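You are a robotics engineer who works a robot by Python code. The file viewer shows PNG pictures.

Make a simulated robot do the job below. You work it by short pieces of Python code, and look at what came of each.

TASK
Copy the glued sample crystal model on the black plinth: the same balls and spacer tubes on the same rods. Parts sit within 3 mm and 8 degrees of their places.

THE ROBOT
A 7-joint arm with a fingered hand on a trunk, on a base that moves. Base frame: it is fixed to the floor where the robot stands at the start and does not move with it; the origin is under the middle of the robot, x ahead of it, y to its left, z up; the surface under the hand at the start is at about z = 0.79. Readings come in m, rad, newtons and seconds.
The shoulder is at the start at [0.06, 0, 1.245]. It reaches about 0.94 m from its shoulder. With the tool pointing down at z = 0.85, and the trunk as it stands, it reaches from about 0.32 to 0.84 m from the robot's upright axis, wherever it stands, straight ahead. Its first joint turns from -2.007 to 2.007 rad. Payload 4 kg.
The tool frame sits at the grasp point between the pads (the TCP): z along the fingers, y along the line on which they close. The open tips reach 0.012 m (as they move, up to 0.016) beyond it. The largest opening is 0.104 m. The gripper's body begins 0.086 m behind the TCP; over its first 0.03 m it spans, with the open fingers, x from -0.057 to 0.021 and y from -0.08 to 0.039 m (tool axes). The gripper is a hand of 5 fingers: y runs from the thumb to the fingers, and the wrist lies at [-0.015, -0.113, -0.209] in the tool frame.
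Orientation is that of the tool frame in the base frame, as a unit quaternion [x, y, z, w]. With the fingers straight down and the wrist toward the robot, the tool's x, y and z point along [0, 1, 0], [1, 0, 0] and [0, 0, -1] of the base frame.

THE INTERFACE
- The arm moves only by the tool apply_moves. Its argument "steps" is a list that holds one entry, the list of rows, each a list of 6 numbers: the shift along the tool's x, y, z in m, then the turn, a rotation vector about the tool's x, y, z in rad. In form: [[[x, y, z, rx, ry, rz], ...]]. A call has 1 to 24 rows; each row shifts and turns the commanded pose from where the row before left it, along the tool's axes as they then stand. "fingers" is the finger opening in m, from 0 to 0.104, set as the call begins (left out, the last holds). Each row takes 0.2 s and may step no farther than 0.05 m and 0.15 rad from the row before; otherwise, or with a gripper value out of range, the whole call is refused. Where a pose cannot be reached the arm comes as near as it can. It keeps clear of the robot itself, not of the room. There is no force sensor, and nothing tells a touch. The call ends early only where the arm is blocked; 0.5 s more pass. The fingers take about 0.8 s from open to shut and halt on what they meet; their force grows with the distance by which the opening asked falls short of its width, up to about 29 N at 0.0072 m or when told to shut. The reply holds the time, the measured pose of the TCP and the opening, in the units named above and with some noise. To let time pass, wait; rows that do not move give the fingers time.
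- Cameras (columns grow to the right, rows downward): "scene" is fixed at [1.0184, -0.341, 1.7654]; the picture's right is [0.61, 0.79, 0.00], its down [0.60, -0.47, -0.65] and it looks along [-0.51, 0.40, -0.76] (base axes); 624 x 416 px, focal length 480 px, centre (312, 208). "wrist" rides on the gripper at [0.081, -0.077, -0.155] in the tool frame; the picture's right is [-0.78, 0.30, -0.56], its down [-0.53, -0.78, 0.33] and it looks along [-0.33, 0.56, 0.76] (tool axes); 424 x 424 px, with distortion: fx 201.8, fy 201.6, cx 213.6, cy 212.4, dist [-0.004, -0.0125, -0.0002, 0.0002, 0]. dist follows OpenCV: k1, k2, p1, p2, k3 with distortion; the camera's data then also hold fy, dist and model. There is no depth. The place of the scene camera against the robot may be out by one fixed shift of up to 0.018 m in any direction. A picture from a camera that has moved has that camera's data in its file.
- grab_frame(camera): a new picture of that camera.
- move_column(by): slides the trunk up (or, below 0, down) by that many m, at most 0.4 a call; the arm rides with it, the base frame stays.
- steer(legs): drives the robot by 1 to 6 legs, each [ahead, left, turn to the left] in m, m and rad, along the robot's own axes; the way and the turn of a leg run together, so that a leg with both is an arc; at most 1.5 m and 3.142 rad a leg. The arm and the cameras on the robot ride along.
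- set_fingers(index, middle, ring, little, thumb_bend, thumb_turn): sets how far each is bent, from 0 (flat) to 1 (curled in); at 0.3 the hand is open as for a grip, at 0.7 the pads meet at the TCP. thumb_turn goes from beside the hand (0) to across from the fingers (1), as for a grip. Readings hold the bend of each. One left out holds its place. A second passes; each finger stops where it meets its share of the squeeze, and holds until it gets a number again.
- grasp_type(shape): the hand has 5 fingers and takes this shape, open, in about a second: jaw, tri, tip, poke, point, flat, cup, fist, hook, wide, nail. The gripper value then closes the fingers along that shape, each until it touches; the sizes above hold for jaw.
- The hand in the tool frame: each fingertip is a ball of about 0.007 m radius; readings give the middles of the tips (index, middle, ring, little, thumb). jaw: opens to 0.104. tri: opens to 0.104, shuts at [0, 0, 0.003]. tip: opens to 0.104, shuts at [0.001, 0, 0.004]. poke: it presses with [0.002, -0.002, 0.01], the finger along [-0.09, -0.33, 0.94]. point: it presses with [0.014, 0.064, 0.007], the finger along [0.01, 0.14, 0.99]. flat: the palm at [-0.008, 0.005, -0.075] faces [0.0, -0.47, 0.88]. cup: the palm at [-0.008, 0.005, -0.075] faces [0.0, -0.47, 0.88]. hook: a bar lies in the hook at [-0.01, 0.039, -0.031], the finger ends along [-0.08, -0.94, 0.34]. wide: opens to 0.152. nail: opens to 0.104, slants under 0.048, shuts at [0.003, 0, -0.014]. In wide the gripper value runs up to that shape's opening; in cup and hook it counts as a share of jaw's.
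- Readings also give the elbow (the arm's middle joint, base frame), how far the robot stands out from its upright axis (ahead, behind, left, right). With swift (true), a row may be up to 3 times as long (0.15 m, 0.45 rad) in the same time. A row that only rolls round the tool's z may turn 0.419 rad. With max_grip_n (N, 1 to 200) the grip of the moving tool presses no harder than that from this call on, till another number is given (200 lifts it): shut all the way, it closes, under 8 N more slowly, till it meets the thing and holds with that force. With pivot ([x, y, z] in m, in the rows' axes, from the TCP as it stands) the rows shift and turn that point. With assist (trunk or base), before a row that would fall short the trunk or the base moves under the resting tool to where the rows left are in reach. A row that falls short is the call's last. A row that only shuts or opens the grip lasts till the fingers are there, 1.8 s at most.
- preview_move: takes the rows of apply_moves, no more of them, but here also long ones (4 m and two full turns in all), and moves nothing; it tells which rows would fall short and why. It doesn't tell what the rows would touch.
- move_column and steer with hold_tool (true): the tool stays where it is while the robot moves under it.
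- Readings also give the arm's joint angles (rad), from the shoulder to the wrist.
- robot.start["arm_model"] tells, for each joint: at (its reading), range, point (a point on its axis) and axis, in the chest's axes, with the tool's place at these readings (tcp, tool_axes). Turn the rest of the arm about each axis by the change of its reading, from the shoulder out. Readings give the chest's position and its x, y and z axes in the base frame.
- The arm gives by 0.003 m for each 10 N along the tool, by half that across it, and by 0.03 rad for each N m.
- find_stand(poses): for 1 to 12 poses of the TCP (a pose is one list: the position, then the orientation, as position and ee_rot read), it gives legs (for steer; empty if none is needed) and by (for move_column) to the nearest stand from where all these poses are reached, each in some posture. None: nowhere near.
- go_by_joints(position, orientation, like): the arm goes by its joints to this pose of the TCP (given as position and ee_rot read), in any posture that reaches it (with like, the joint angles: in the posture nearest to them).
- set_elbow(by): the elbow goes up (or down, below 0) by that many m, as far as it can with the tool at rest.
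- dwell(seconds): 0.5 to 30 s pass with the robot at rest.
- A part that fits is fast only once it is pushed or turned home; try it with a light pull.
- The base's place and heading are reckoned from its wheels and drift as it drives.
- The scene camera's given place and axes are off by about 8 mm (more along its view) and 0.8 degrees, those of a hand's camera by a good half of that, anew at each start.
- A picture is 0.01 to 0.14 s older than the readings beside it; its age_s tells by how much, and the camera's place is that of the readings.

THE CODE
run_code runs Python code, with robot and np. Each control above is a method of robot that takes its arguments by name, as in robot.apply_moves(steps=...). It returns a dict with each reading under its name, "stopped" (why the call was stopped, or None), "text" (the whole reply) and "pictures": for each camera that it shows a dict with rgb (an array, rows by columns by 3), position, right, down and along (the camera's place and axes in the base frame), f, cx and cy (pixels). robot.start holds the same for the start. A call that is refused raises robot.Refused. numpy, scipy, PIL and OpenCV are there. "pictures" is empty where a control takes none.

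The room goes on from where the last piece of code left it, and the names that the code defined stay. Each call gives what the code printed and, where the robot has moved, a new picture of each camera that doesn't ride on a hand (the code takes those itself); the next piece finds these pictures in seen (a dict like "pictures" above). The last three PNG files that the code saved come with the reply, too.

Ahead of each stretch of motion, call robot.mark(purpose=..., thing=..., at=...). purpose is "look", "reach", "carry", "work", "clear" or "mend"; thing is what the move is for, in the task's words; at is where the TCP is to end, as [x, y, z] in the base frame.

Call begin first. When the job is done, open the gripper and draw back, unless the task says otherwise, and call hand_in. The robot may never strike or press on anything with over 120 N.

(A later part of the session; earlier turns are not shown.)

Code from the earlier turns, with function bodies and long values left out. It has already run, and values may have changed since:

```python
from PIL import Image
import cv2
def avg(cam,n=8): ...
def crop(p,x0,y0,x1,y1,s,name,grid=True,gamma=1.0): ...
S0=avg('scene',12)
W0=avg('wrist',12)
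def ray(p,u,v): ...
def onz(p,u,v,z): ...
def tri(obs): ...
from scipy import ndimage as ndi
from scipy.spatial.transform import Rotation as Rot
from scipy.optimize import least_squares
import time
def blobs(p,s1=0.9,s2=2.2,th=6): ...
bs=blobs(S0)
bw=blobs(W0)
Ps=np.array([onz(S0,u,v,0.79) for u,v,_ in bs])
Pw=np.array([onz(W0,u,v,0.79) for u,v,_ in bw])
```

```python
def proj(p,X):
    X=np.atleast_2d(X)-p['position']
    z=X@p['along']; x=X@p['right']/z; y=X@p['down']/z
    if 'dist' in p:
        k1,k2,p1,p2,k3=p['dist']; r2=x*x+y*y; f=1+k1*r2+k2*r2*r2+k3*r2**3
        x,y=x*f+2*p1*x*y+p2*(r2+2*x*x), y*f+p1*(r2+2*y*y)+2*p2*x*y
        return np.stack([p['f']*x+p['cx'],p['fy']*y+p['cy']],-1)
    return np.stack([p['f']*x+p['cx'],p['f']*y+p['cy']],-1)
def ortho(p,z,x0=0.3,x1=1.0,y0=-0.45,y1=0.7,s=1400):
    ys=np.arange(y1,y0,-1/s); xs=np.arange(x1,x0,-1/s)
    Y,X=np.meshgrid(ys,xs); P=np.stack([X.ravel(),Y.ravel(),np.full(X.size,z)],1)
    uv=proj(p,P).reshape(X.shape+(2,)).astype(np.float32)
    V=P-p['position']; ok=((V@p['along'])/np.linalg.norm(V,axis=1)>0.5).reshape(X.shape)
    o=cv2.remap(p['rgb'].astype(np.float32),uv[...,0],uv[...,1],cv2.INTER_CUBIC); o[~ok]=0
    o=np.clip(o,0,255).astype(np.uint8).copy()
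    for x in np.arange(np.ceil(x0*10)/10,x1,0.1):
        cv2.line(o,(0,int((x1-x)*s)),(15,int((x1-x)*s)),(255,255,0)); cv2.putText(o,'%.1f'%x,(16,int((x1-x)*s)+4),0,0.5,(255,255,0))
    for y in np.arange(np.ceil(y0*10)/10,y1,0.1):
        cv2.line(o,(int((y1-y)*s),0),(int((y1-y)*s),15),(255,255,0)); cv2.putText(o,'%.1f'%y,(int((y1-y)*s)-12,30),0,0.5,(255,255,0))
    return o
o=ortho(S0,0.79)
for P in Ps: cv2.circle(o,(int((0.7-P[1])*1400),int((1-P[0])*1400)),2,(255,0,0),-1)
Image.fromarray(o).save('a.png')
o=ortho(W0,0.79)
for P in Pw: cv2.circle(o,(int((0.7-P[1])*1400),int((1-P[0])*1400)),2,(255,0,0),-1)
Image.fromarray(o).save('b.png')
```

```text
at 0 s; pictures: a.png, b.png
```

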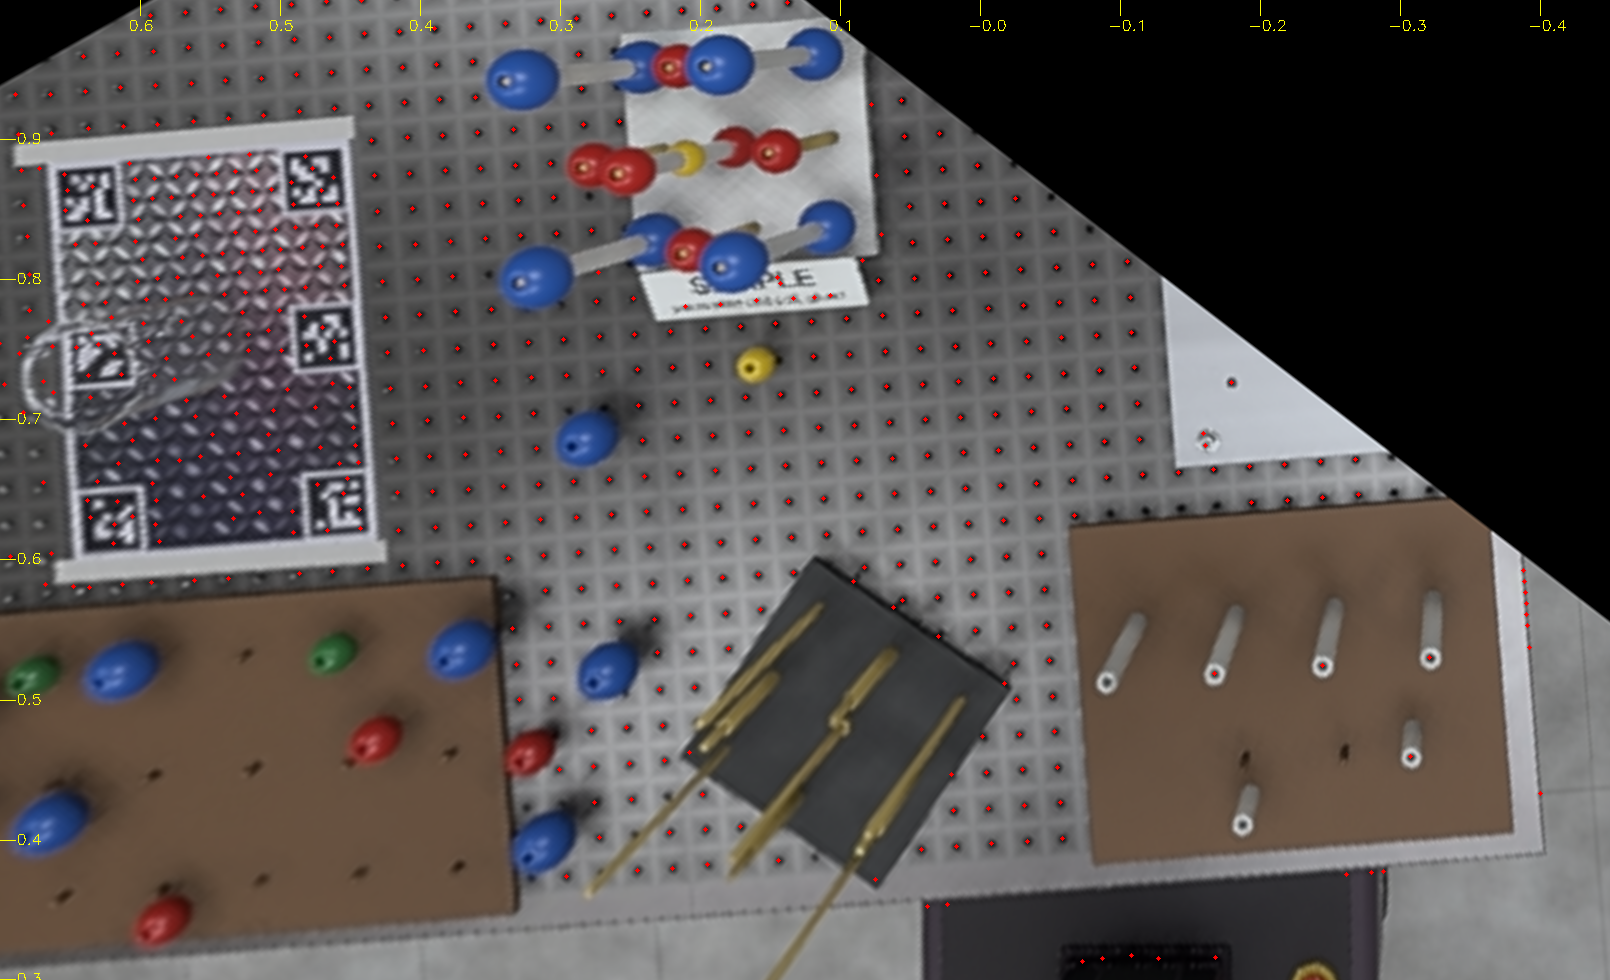

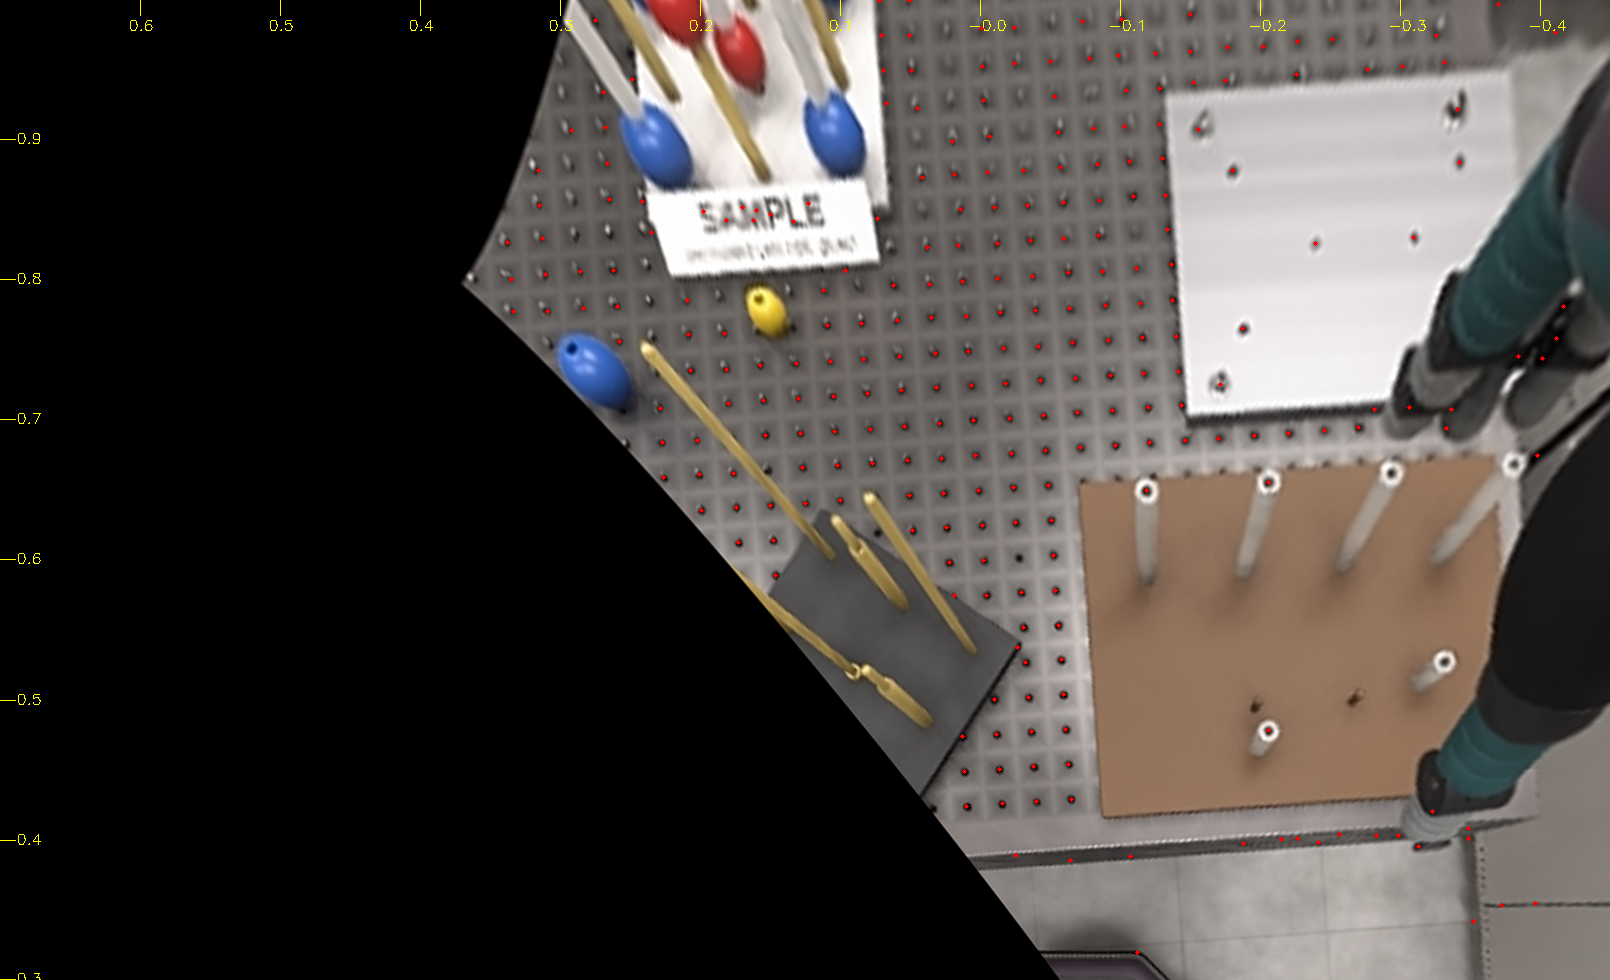

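```python
PITCH=0.025
def camR(p): 
    R=np.stack([p['right'],p['down'],p['along']],1); U,_,Vt=np.linalg.svd(R); return U@Vt
def setpose(p,R,t):
    q=dict(p); q['right'],q['down'],q['along']=R[:,0],R[:,1],R[:,2]; q['position']=np.array(t); return q
def rays(p,uv):
    uv=np.atleast_2d(np.asarray(uv,float))
    if 'dist' in p:
        K=np.array([[p['f'],0,p['cx']],[0,p['fy'],p['cy']],[0,0,1]])
        xy=cv2.undistortPointsIter(uv[:,None,:].copy(),K,p['dist'],None,None,(3,30,1e-9))[:,0] if hasattr(cv2,'undistortPointsIter') else cv2.undistortPoints(uv[:,None,:].copy(),K,p['dist'])[:,0]
    else: xy=(uv-[p['cx'],p['cy']])/p['f']
    d=p['along']+xy[:,:1]*p['right']+xy[:,1:]*p['down']; return d/np.linalg.norm(d,axis=1,keepdims=True)
def onzs(p,uv,z):
    d=rays(p,uv); return p['position']+d*((z-p['position'][2])/d[:,2])[:,None]
def refine(q,uv,G,w=None):
    R0=camR(q); t0=q['position']
    def f(x):
        c=setpose(q,Rot.from_rotvec(x[:3]).as_matrix()@R0,t0+x[3:]); r=(proj(c,G)-uv)
        return (r if w is None else r*w[:,None]).ravel()
    s=least_squares(f,np.zeros(6),loss='soft_l1',f_scale=0.2,x_scale=0.001)
    c=setpose(q,Rot.from_rotvec(s.x[:3]).as_matrix()@R0,t0+s.x[3:]); return c,proj(c,G)-uv
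def growfit(q,b,ctr=(0,0),radii=(0.06,0.1,0.15,0.22,0.3,0.45,0.7,0.7),tol=0.005):
    for rad in radii:
        P=onzs(q,b[:,:2],0); G=np.round(P/PITCH)*PITCH
        ok=(np.linalg.norm(P-G,axis=1)<tol)&(np.linalg.norm(P[:,:2]-ctr,axis=1)<rad)&gridok(G)
        q,res=refine(q,b[ok,:2],G[ok])
    return q,b[ok],G[ok],res
def gridok(G):
    x,y=G[:,0],G[:,1]
    ok=(x>-0.01)&(x<0.7)&(y>-0.3)&(y<0.75)
    ok&=~((y<-0.01)&(x<0.235))&~((y<-0.06)&(x>0.24)&(x<0.53))&~((y>0.37)&(x<0.215))&~((y>0.46)&(x>0.19)&(x<0.55))
    return ok
def toT(p,o,yaw):
    Rz=Rot.from_euler('z',yaw).as_matrix()
    return setpose(p,Rz.T@camR(p),Rz.T@(p['position']-o))
qs=toT(S0,np.array([0.405,-0.0564,0.79]),np.radians(3.3)); qw=toT(W0,np.array([0.429,-0.065,0.79]),np.radians(3.3))
ST,bs_,Gs,rs=growfit(qs,bs,ctr=(0.08,0.03),radii=(0.1,0.15,0.22,0.3,0.45,0.7,0.7)); WT,bw_,Gw,rw=growfit(qw,bw,ctr=(0.08,0.03),radii=(0.1,0.15,0.22,0.3,0.45,0.7,0.7))
for n,c,p,r in(('scene',ST,S0,rs),('wrist',WT,W0,rw)):
    print(n,len(r),np.median(np.linalg.norm(r,axis=1)),np.sqrt((r**2).mean()),c['position'])
    RBT=camR(p)@camR(c).T; print(' table in base: rot',Rot.from_matrix(RBT).as_rotvec()*57.3,'origin',p['position']-RBT@c['position'])
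def drawres(p,b,r,name,s=3):
    o=crop(p,0,0,p['rgb'].shape[1],p['rgb'].shape[0],s,None,grid=False)
    for (u,v,_),e in zip(b,r):
        a=(int((u+.5)*s),int((v+.5)*s)); cv2.line(o,a,(int(a[0]-e[0]*40),int(a[1]-e[1]*40)),(255,0,0),1); cv2.circle(o,a,2,(0,255,0),-1)
    Image.fromarray(o).save(name)
drawres(S0,bs_,rs,'a.png'); drawres(W0,bw_,rw,'b.png')
for n,a,b in [('yellow',(412.2,310.3),(78.5,64.5)),('blue',(432,267.5),(12,33)),('rodtop',(351.3,230.7),(33,42)),('rodbase',(347.3,270),(41.5,117)),('rodtop',(295.2,233.5),(69.5,115)),('rodbase',(296.8,273),(68.8,171.5)),('plcorner',(287,283),(88,179.5)),('tube',(263.7,300.2),(153.8,170.7))]:
    print(n,tri([(ST,*a),(WT,*b)]))
```

```text
scene 333 0.0977910347033427 0.14619436434880811 [ 0.57872253 -0.32452812  0.96076983]
 table in base: rot [-0.17365699  0.32053565  4.31936933] origin [ 0.41162739 -0.06408501  0.80703576]
wrist 212 0.2505027692924736 0.33569892896864745 [-0.08390644 -0.05232031  0.4190982 ]
 table in base: rot [-0.18865329 -0.5810766   4.00068956] origin [ 0.43064327 -0.06398294  0.78507553]
yellow (array([0.35039257, 0.18505205, 0.01330568]), [np.float64(0.0005320810783730091), np.float64(0.0005320810783730299)])
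blue (array([0.31043192, 0.30101725, 0.01976324]), [np.float64(0.00033238092448478876), np.float64(0.000332380924484753)])
rodtop (array([0.17894101, 0.15329405, 0.16037115]), [np.float64(0.00027846438242567703), np.float64(0.00027846438242576263)])
rodbase (array([0.17975364, 0.15375225, 0.00994818]), [np.float64(0.00020300253924643768), np.float64(0.00020300253924650087)])
rodtop (array([0.10664226, 0.05969551, 0.16120511]), [np.float64(6.829326900794154e-05), np.float64(6.829326900792654e-05)])
rodbase (array([0.10693807, 0.06024378, 0.00926067]), [np.float64(1.9030273181194577e-05), np.float64(1.903027318117462e-05)])
plcorner (array([0.11150471, 0.02701071, 0.00744608]), [np.float64(0.0004494291763758203), np.float64(0.00044942917637590167)])
tube (array([ 0.15162579, -0.06580049,  0.09054282]), [np.float64(9.044608806409589e-05), np.float64(9.04460880641589e-05)])
at 0 s; pictures: a.png, b.png
```

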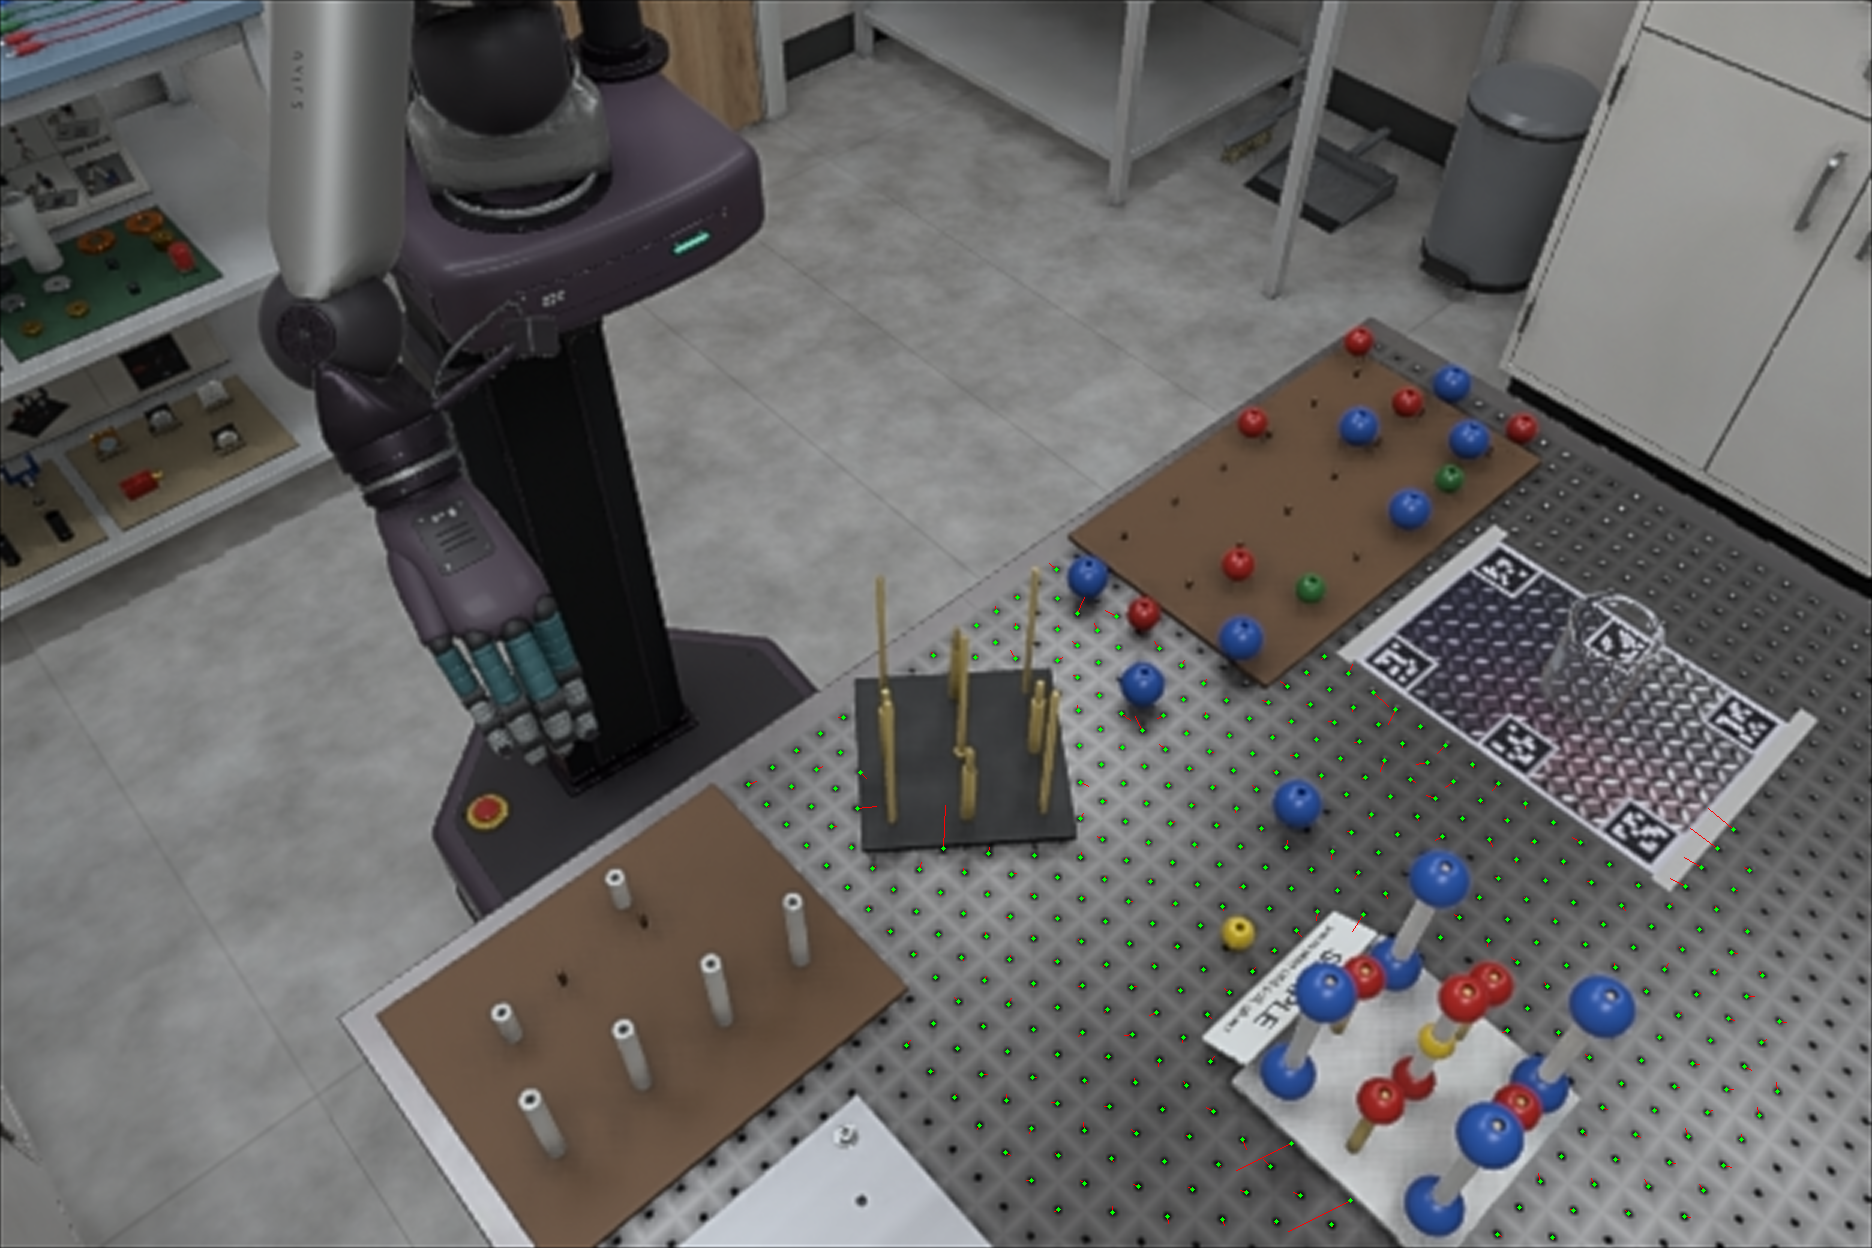

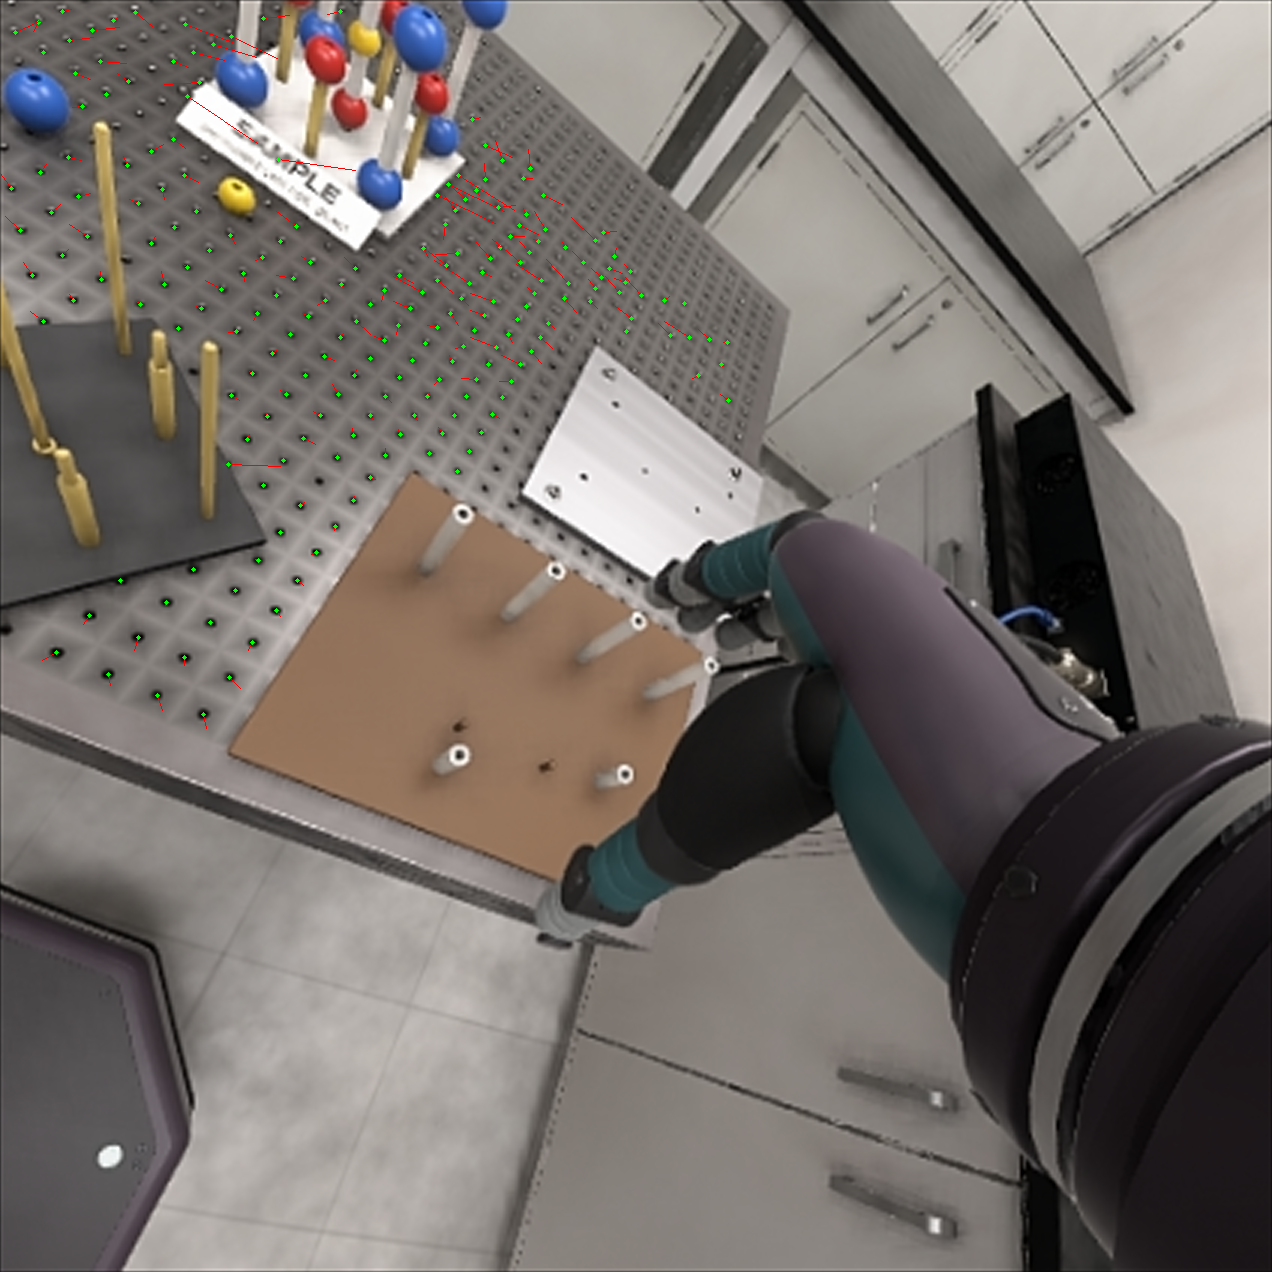

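```python
def samp(im,uv):
    uv=np.asarray(uv,np.float64); sh=uv.shape[:-1]; u=uv[...,0].ravel(); v=uv[...,1].ravel()
    return np.stack([ndi.map_coordinates(im[...,c],[v,u],order=1,mode='nearest') for c in range(im.shape[2])],-1).reshape(sh+(im.shape[2],))
def chroma(c,col):
    r,g,b=c[...,0],c[...,1],c[...,2]
    if col=='blue': return b-(r*0.7+g*0.3)
    if col=='red': return r-(g+b)/2
    if col=='yellow': return (r+g)/2-b
    if col=='green': return g-(r+b)/2
def basis(d):
    a=np.cross(d,[0.1,0.2,1.0]); 
    if np.linalg.norm(a)<0.1: a=np.cross(d,[1,0,0])
    a/=np.linalg.norm(a); return a,np.cross(d,a)
def fitball(p,X,r,col,it=4,fixr=False,show=None,win=3.0):
    im=p['rgb']; d=X-p['position']; D=np.linalg.norm(d); d=d/D; al=np.arcsin(r/D)
    th=np.linspace(0,2*np.pi,90,endpoint=False); al0=al
    for k in range(it):
        a,b=basis(d); w=(win if k<it-2 else 2.2)/p['f']; offs=np.linspace(-w,w,25)
        A=al+offs
        dirs=np.cos(A)[None,:,None]*d+np.sin(A)[None,:,None]*(np.cos(th)[:,None,None]*a+np.sin(th)[:,None,None]*b)
        uv=proj(p,dirs.reshape(-1,3)+p['position']).reshape(len(th),-1,2); c=samp(im,uv); ch=chroma(c,col)
        pts=[];ws=[]
        for i in range(len(th)):
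            if uv[i].min()<0 or uv[i,:,0].max()>im.shape[1]-1 or uv[i,:,1].max()>im.shape[0]-1: continue
            ci=c[i,:4].mean(0); co=c[i,-4:].mean(0)
            if ch[i,:4].mean()-ch[i,-4:].mean()<15: continue
            dd=ci-co; t=(c[i]-co)@dd/(dd@dd)
            g=-np.gradient(t); j=np.argmax(g[2:-2])+2
            js=np.nonzero((t[:-1]>=0.5)&(t[1:]<0.5))[0]
            if len(js)==0: continue
            j=js[np.argmin(abs(js-j))]; fr=(t[j]-0.5)/(t[j]-t[j+1])
            pts.append(dirs[i,j]*(1-fr)+dirs[i,j+1]*fr)
        pts=np.array(pts)
        if len(pts)<12: return None
        pts/=np.linalg.norm(pts,axis=1,keepdims=True)
        def f(x):
            dd=d+x[0]*a+x[1]*b; dd/=np.linalg.norm(dd)
            return (np.arccos(np.clip(pts@dd,-1,1))-(al0 if fixr else al+x[2]))*p['f']
        s=least_squares(f,np.zeros(3),loss='cauchy',f_scale=0.2,x_scale=0.001)
        d=d+s.x[0]*a+s.x[1]*b; d/=np.linalg.norm(d); al=al0 if fixr else al+s.x[2]
    res=s.fun
    return dict(d=d,al=al,n=int((abs(res)<0.4).sum()),mad=np.median(abs(res)),uv=proj(p,p['position']+d)[0],pts=proj(p,pts+p['position']),res=res)
balls0={'B1':(362.2,192,'blue'),'B2':(380.3,227.7,'blue'),'B3':(413.2,212,'blue'),'B4':(432,267.5,'blue'),'B5':(469.5,169,'blue'),'B6':(452.4,141.5,'blue'),'B7':(489.2,146,'blue'),'B8':(483.5,127.3,'blue'),
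'R1':(380.8,204,'red'),'R2':(412.2,187.5,'red'),'R3':(417,140.3,'red'),'R4':(452.3,113,'red'),'R5':(468.6,133.3,'red'),'R6':(506.7,142,'red'),'Y':(412.2,310.3,'yellow'),'G1':(436.3,195.5,'green'),'G2':(482.5,158.7,'green')}
RAD={'blue':0.018,'red':0.014,'yellow':0.012,'green':0.0125}
FB={}
for n,(u,v,c) in balls0.items():
    X=onz(ST,u,v,RAD[c]); f=fitball(ST,X,RAD[c],c); FB[n]=f
    # sphere touching plane z=0
    D=ST['position'][2]/(-f['d'][2]+np.sin(f['al'])); X=ST['position']+D*f['d']
    print(n,X.round(4),'r',round(D*np.sin(f['al']),4),f['n'],round(f['mad'],2))
for n,(u,v) in {'Y':(78.5,64.5),'B4':(12,33)}.items():
    c=balls0[n][2]; f=fitball(WT,onz(WT,u,v,RAD[c]),RAD[c],c); X,e=tri([(ST,*FB[n]['uv']),(WT,*f['uv'])])
    print(n,X,e,np.linalg.norm(X-WT['position'])*np.sin(f['al']),np.linalg.norm(X-ST['position'])*np.sin(FB[n]['al']))
for n,a,b,c in [('bluebot',(429,356.5),(126,60.5),'blue'),('bluetop',(441.5,330),(139.5,12.5),'blue'),('bluebot2',(464.5,320.5),(80,26),'blue'),('redc',(470.5,358.5),(116,35.5),'red'),('yel',(478.3,346.5),(120.8,12.5),'yellow'),('rededge',(453.8,325),(108,19.5),'red'),('rededge2',(459.8,366.3),(143.3,30.5),'red')]:
    X,e=tri([(ST,*a),(WT,*b)]); f1=fitball(ST,X,RAD[c],c); f2=fitball(WT,X,RAD[c],c); X,e=tri([(ST,*f1['uv']),(WT,*f2['uv'])])
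    print(n,X.round(4),np.round(e,4),round(np.linalg.norm(X-ST['position'])*np.sin(f1['al']),4),round(np.linalg.norm(X-WT['position'])*np.sin(f2['al']),4))
for n,a,b in [('T1',(263.7,300.2),(153.8,170.7)),('T2',(236.4,320.7),(184.8,189.7)),('T3',(207.2,342.5),(212.3,206.4)),('T4',(176.1,365.9),(236.5,221.2)),('S1',(204.5,292),(152.7,251.2)),('S2',(166.7,337),(207.8,257.6))]:
    print(n,tri([(ST,*a),(WT,*b)]))
for n,a,b in [('pin',(214.1,307.5),(152.3,241.8)),('pin',(187.1,326.4),(181,255.2)),('matcorner',(237,260.5),(76.3,250)),('matc2',(302,328),(137.5,156.8))]:
    print(n,tri([(ST,*a),(WT,*b)]))
```

```text
B1 [0.0351 0.351  0.018 ] r 0.018 73 0.16
B2 [0.1492 0.2987 0.0182] r 0.0182 74 0.14
B3 [0.1705 0.3999 0.0177] r 0.0177 90 0.05
B4 [0.3091 0.3029 0.0175] r 0.0175 76 0.08
B5 [0.1731 0.6366 0.0176] r 0.0176 90 0.09
B6 [0.0715 0.6932 0.0176] r 0.0176 88 0.11
B7 [0.1533 0.7596 0.0171] r 0.0171 86 0.1
B8 [0.0954 0.8133 0.0177] r 0.0177 81 0.11
R1 [0.0961 0.3581 0.0142] r 0.0142 68 0.19
R2 [0.1113 0.4665 0.0138] r 0.0138 80 0.06
R3 [-0.0022  0.6211  0.0144] r 0.0144 82 0.12
R4 [-0.0106  0.8016  0.0143] r 0.0143 84 0.1
R5 [0.0792 0.7611 0.0136] r 0.0136 77 0.12
R6 [0.1786 0.8116 0.0143] r 0.0143 77 0.14
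Y [0.3499 0.1863 0.0108] r 0.0108 86 0.09
G1 [0.1738 0.4906 0.0129] r 0.0129 84 0.11
G2 [0.1738 0.6986 0.0126] r 0.0126 72 0.1
Y [0.35057954 0.18505167 0.01412817] [np.float64(0.0005048586337911348), np.float64(0.0005048586337911428)] 0.010533055241173001 0.010784192250559524
B4 [0.31087767 0.29883129 0.02373913] [np.float64(1.5210398360287143e-05), np.float64(1.5210398360261256e-05)] 0.015000406665313076 0.017433043259868233
bluebot [0.4445 0.1211 0.0287] [0.0002 0.0002] 0.0184 0.0184
bluetop [0.4451 0.1208 0.1473] [0.0001 0.0001] 0.0182 0.0182
bluebot2 [0.4428 0.2382 0.0303] [0.0004 0.0004] 0.02 0.0184
redc [0.5038 0.1802 0.0284] [0.0003 0.0003] 0.0141 0.014
yel [0.504  0.1801 0.0892] [0.0004 0.0004] 0.0115 0.0112
rededge [0.445  0.1806 0.088 ] [0.0001 0.0001] 0.0139 0.0142
rededge2 [0.5038 0.1206 0.0882] [0. 0.] 0.0141 0.0139
T1 (array([ 0.15162579, -0.06580049,  0.09054282]), [np.float64(9.044608806409589e-05), np.float64(9.04460880641589e-05)])
T2 (array([ 0.15154557, -0.13459491,  0.09055541]), [np.float64(0.00023806286663787337), np.float64(0.00023806286663787392)])
T3 (array([ 0.15146422, -0.20349663,  0.09100147]), [np.float64(0.0003015426567578307), np.float64(0.0003015426567578042)])
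T4 (array([ 0.15148678, -0.27220238,  0.09085742]), [np.float64(0.0001938786592710654), np.float64(0.0001938786592709868)])
S1 (array([ 0.02632098, -0.13562261,  0.04306928]), [np.float64(0.0005249345938855328), np.float64(0.000524934593885653)])
S2 (array([ 0.06267724, -0.25167003,  0.04286081]), [np.float64(0.0005834199928779402), np.float64(0.0005834199928778647)])
pin (array([ 0.05331748, -0.13466928,  0.00982183]), [np.float64(0.00024235242537492396), np.float64(0.00024235242537486032)])
pin (array([ 0.05289396, -0.20360911,  0.01084542]), [np.float64(0.00016942367518585697), np.float64(0.0001694236751858954)])
matcorner (array([-0.01496318, -0.02294469,  0.00807248]), [np.float64(0.0005498755732587105), np.float64(0.0005498755732587064)])
matc2 (array([ 0.21934094, -0.02296362,  0.00965202]), [np.float64(0.0007309148062404157), np.float64(0.0007309148062404711)])
at 0 s; pictures: none, as the robot has not moved
```

```python
a=robot.grab_frame(camera='wrist'); b=robot.grab_frame(camera='wrist')
print(a['text'], a.keys())
print(np.abs(a['pictures']['wrist']['rgb'].astype(float)-b['pictures']['wrist']['rgb']).mean(), a['pictures']['wrist']['position'],b['pictures']['wrist']['position'],a['pictures']['wrist']['along'],b['pictures']['wrist']['along'])
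print([m for m in dir(robot) if not m.startswith('_')])
r=robot.preview_move(steps=[[[0.5,0.1,0.15,0,0,0]]]); print(r)
print(robot.start['text'])
crop(S0,110,110,230,270,8,'a.png',gamma=0.7)
```

```text
taken dict_keys(['stopped', 'text', 'taken', 'pictures'])
5.038779740714371 [ 0.3463 -0.1208  1.2035] [ 0.3463 -0.1208  1.2035] [ 0.5556 -0.3356 -0.7608] [ 0.5556 -0.3356 -0.7608]
['Refused', 'start']
{'stopped': None, 'text': 'every row is in reach\nfingertips at the last pose, as now bent (base frame): [[0.58, 0.304, 0.897], [0.581, 0.287, 0.896], [0.581, 0.27, 0.9], [0.579, 0.255, 0.919], [0.463, 0.298, 0.898]]', 'every row is in reach': '', 'fingertips at the last pose, as now bent (base frame)': [[0.58, 0.304, 0.897], [0.581, 0.287, 0.896], [0.581, 0.27, 0.9], [0.579, 0.255, 0.919], [0.463, 0.298, 0.898]], 'pictures': {}}
time: 0.0
position: [0.4247, -0.2017, 1.049]
ee_rot: [0.707, 0.707, -0.001, -0.001]
width: 0.1035
shape: jaw
bend: [0.3, 0.3, 0.3, 0.3, 0.3, 0.97]
fingertips: [[0.0058, 0.0585, 0.0037], [-0.0109, 0.0586, 0.004], [-0.0283, 0.059, 0.0003], [-0.0424, 0.0571, -0.0189], [-0.0004, -0.0591, 0.0018]]
joint angles: [0.417, 0.475, -0.344, 2.157, -1.536, -0.545, 1.004]
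elbow: [0.2078, -0.0649, 1.5556]
trunk travel left (down, up): [-0.825, 0.165]
robot x, y, heading: [0.0003, 0.0033, -0.003]
stands out: [0.499, 0.276, 0.276, 0.277]
chest position: [0.0012, 0.0004, 1.2456]
chest axes: [[1.0, 0.0, -0.0011], [0.0, 1.0, 0.0], [0.0011, 0.0, 1.0]]
at 0 s; pictures: scene, a.png
```

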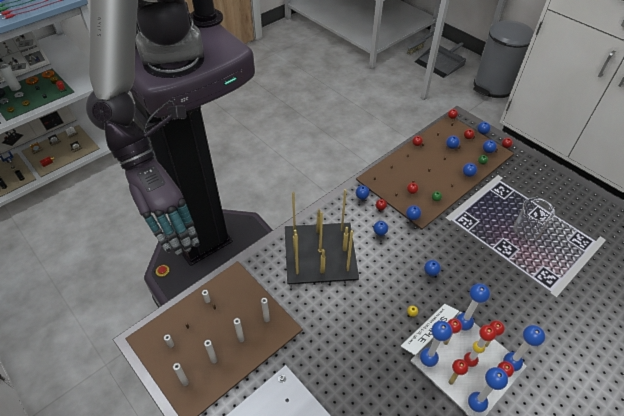

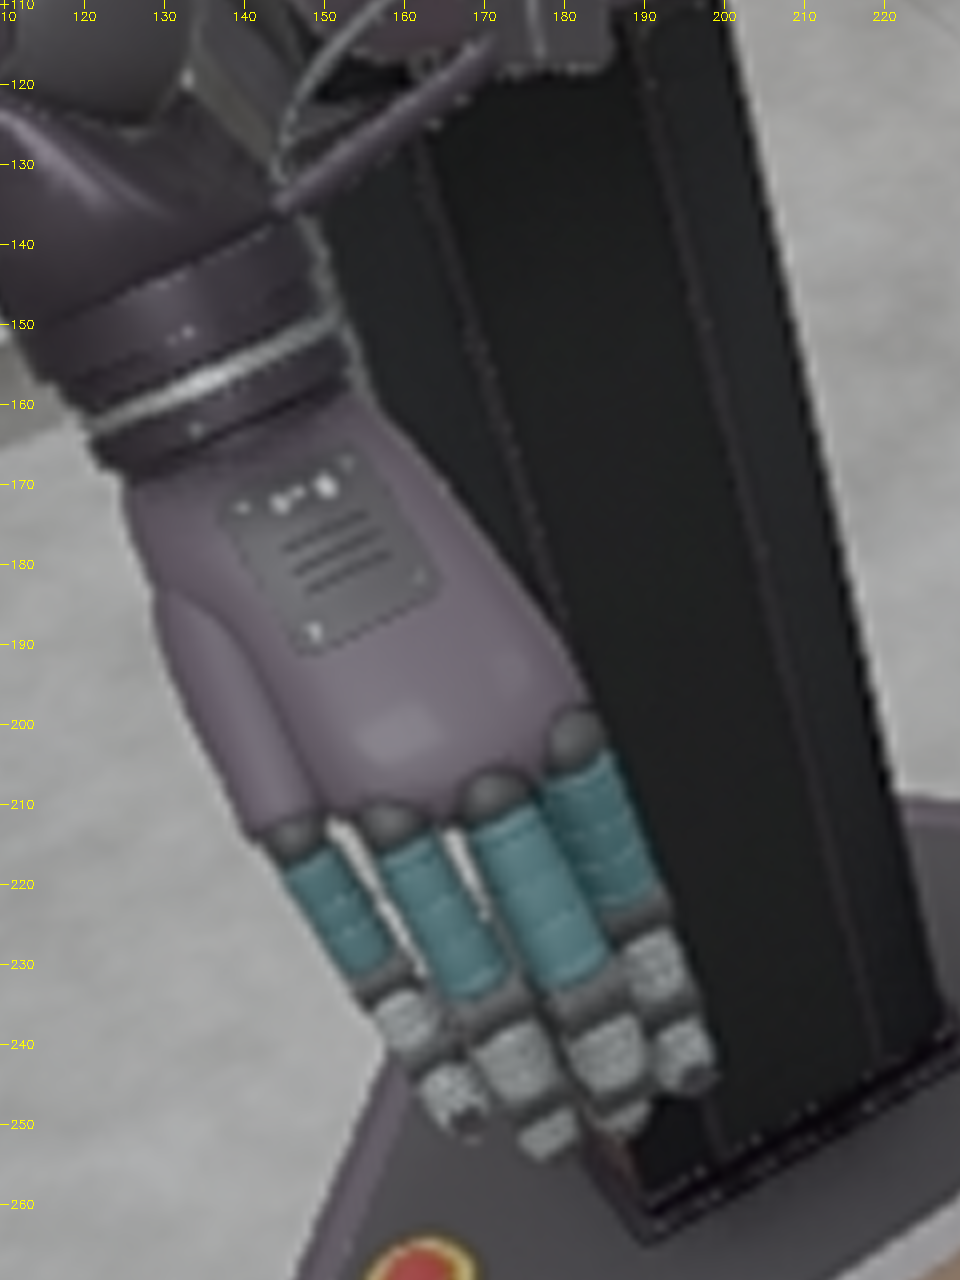

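```python
PITCH=0.0254; K_=0.0254/0.025
ST=setpose(ST,camR(ST),ST['position']*K_); WT=setpose(WT,camR(WT),WT['position']*K_)
def Rz(a): return Rot.from_euler('z',a).as_matrix()
RDOWN=np.array([[0,1,0],[1,0,0],[0,0,-1.0]])
def Rtool(phi_deg): return Rz(np.radians(phi_deg))@RDOWN
RBT=Rz(np.radians(4.1)); OBT=np.array([0.4275,-0.0617,0.7777])
def T2B(X): return np.asarray(X)@RBT.T+OBT
MATZ=0.007; TABZ=0.003
BALL={}
for n,(u,v,c) in balls0.items():
    onmat=n not in('B1','B2','B4','R1','Y','B8','R6')
    BALL[n]=onz(ST,*FB[n]['uv'],{'blue':0.0176,'red':0.0135,'yellow':0.0104,'green':0.0125}[c]+(MATZ if onmat else TABZ))
    print(n,BALL[n].round(4),T2B(BALL[n]).round(3))
TUBE={}
for n,a,b in [('T1',(263.7,300.2),(153.8,170.7)),('T2',(236.4,320.7),(184.8,189.7)),('T3',(207.2,342.5),(212.3,206.4)),('T4',(176.1,365.9),(236.5,221.2)),('S1',(204.5,292),(152.7,251.2)),('S2',(166.7,337),(207.8,257.6))]:
    TUBE[n]=tri([(ST,*a),(WT,*b)])[0]; print(n,TUBE[n].round(4),T2B(TUBE[n]).round(3))
for n,a in {'c00':(292.8,192.3),'c01':(344.6,189.3),'c11':(351.3,230.5),'c10':(295.2,233.5),'mid':(320.8,211.7)}.items():
    X=onz(ST,*a,0.163); print(n,X.round(4),T2B(X).round(3))
p0=np.array(robot.start['position']); R0=Rot.from_quat(robot.start['ee_rot']).as_matrix()
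def prev_to(p,R,pf=p0,Rf=R0,via=None):
    rows=[]
    for pp,RR in (via or [])+[(p,R)]:
        rows.append(list(Rf.T@(pp-pf))+list(Rot.from_matrix(Rf.T@RR).as_rotvec())); pf,Rf=pp,RR
    return robot.preview_move(steps=[rows])['text'].split('fingertips')[0].strip()
sh=np.array([0,0.22,0])
for n,X,phis in [('T4',TUBE['T4'],(-80,-40,0,20)),('R6',BALL['R6'],(0,20,45,80)),('R4',BALL['R4'],(0,45,90)),('B4',BALL['B4'],(-40,0,45)),('Y',BALL['Y'],(-45,0,45)),('mid',np.array([0.097,0.146,0.1]),(-124,-80,-34,11,56,101))]:
    for ph in phis: print(n,ph,prev_to(T2B(X)-sh,Rtool(ph))[:200])
```

```text
B1 [0.037  0.3549 0.0206] [0.439 0.295 0.798]
B2 [0.1525 0.3021 0.0206] [0.558 0.25  0.798]
B3 [0.1761 0.4012 0.0246] [0.574 0.351 0.802]
B4 [0.3149 0.3059 0.0206] [0.72  0.266 0.798]
B5 [0.1787 0.6399 0.0246] [0.56  0.589 0.802]
B6 [0.0763 0.697  0.0246] [0.454 0.639 0.802]
B7 [0.159  0.7634 0.0246] [0.532 0.711 0.802]
B8 [0.0983 0.8232 0.0206] [0.467 0.766 0.798]
R1 [0.0987 0.3623 0.0165] [0.5   0.307 0.794]
R2 [0.1163 0.4685 0.0205] [0.51  0.414 0.798]
R3 [0.0013 0.6252 0.0205] [0.384 0.562 0.798]
R4 [-0.0071  0.8073  0.0205] [0.363 0.743 0.798]
R5 [0.084  0.7656 0.0205] [0.457 0.708 0.798]
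R6 [0.1823 0.8223 0.0165] [0.551 0.771 0.794]
Y [0.356  0.1879 0.0134] [0.769 0.151 0.791]
G1 [0.1793 0.4929 0.0195] [0.571 0.443 0.797]
G2 [0.1794 0.7025 0.0195] [0.556 0.652 0.797]
T1 [ 0.1541 -0.0669  0.092 ] [ 0.586 -0.117  0.87 ]
T2 [ 0.154  -0.1367  0.092 ] [ 0.591 -0.187  0.87 ]
T3 [ 0.1539 -0.2068  0.0925] [ 0.596 -0.257  0.87 ]
T4 [ 0.1539 -0.2766  0.0923] [ 0.601 -0.327  0.87 ]
S1 [ 0.0267 -0.1378  0.0438] [ 0.464 -0.197  0.821]
S2 [ 0.0637 -0.2557  0.0435] [ 0.509 -0.312  0.821]
c00 [0.0148 0.134  0.163 ] [0.433 0.073 0.941]
c01 [0.0868 0.2289 0.163 ] [0.498 0.173 0.941]
c11 [0.1816 0.1558 0.163 ] [0.597 0.107 0.941]
c10 [0.1079 0.0611 0.163 ] [0.531 0.007 0.941]
mid [0.0997 0.1426 0.163 ] [0.517 0.088 0.941]
T4 -80 every row is in reach
T4 -40 every row is in reach
T4 0 would fall short: row 1 (row 1: joint 4 at its end (1 is at the shoulder); short by 0.026 m and 0.0 rad; no clear posture reaches the last pose from here; it does with the base 0.0 m ahead and -0.1 to
T4 20 would fall short: row 1 (row 1: joint 4 at its end (1 is at the shoulder); short by 0.057 m and 0.035 rad; no clear posture reaches the last pose from here; it does with the base 0.071 m ahead and -0.
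R6 0 every row is in reach
R6 20 every row is in reach
R6 45 every row is in reach
R6 80 every row is in reach
R4 0 every row is in reach
R4 45 every row is in reach
R4 90 every row is in reach
B4 -40 every row is in reach
B4 0 every row is in reach
B4 45 every row is in reach
Y -45 every row is in reach
Y 0 every row is in reach
Y 45 every row is in reach
mid -124 every row is in reach
mid -80 every row is in reach
mid -34 every row is in reach
mid 11 every row is in reach
mid 56 every row is in reach
mid 101 every row is in reach
at 0 s; pictures: scene
```

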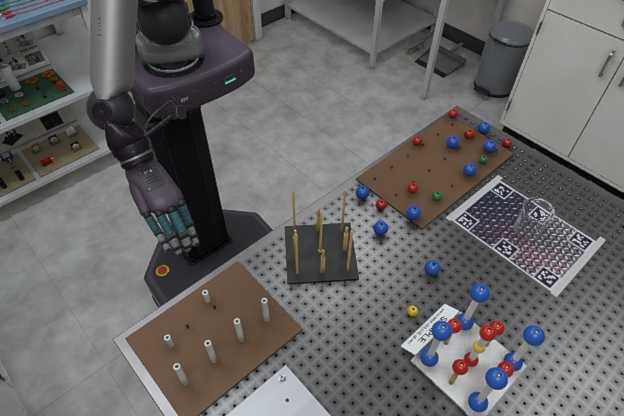

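```python
LOG=[]; VIEWS=[]
# nominal camera mount in the tool frame (from the start data)
def rd(r): return {k:v for k,v in r.items() if k not in('pictures','text')}
def snap(tag,r,n=6,scene=True):
    w=avg('wrist',n); w['r']=rd(r); w['tag']=tag
    if scene: w['scene']=avg('scene',n)
    VIEWS.append(w); return w
W0['r']=rd(robot.start); W0['tag']='start'; W0['scene']=S0; VIEWS.append(W0)
robot.mark(purpose='reach',thing='blue ball',at=[0.558,0.25,0.805])
r=robot.steer(legs=[[0,0.21,0]]); print(r['text'])
r=robot.grasp_type(shape='tri'); print(r['text'])
w=snap('after steer',r)
print({k:v for k,v in w.items() if k in('position','right','down','along')})
crop(w,0,0,424,424,3,'a.png'); crop(w['scene'],160,20,460,300,4,'b.png')
```

```text
time: 2.0
position: [0.4243, 0.0065, 1.0495]
ee_rot: [0.706, 0.708, -0.001, -0.001]
width: 0.1035
shape: jaw
bend: [0.3, 0.3, 0.3, 0.3, 0.3, 0.97]
fingertips: [[0.0058, 0.0585, 0.0037], [-0.0109, 0.0586, 0.004], [-0.0283, 0.059, 0.0003], [-0.0424, 0.0571, -0.0189], [-0.0004, -0.0591, 0.0018]]
joint angles: [0.415, 0.475, -0.344, 2.157, -1.538, -0.543, 1.005]
elbow: [0.209, 0.1433, 1.558]
trunk travel left (down, up): [-0.825, 0.165]
robot x, y, heading: [0.0016, 0.2038, 0.004]
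stands out: [0.499, 0.276, 0.276, 0.276]
chest position: [0.0005, 0.208, 1.2447]
chest axes: [[1.0, 0.0023, -0.001], [-0.0023, 1.0, -0.0003], [0.001, 0.0003, 1.0]]
time: 2.9
position: [0.4243, 0.0063, 1.0495]
ee_rot: [0.706, 0.708, -0.001, -0.001]
width: 0.1023
shape: tri
bend: [0.31, 0.3, 0.94, 0.93, 0.3, 0.97]
fingertips: [[0.0076, 0.0575, 0.0025], [-0.0089, 0.0597, 0.0035], [-0.0255, -0.0069, -0.0533], [-0.0371, -0.0088, -0.0563], [0.0001, -0.0603, 0.0025]]
joint angles: [0.415, 0.475, -0.344, 2.157, -1.538, -0.543, 1.005]
elbow: [0.209, 0.1433, 1.558]
trunk travel left (down, up): [-0.825, 0.165]
robot x, y, heading: [0.0016, 0.204, 0.004]
stands out: [0.499, 0.276, 0.276, 0.276]
chest position: [0.0005, 0.2079, 1.2447]
chest axes: [[1.0, 0.0023, -0.001], [-0.0023, 1.0, 0.0], [0.001, 0.0, 1.0]]
{'position': array([0.3477, 0.087 , 1.2038]), 'right': array([ 0.2987, -0.7759,  0.5556]), 'down': array([-0.7759, -0.5364, -0.3318]), 'along': array([ 0.5555, -0.332 , -0.7623])}
at 3 s; pictures: scene, a.png, b.png
```

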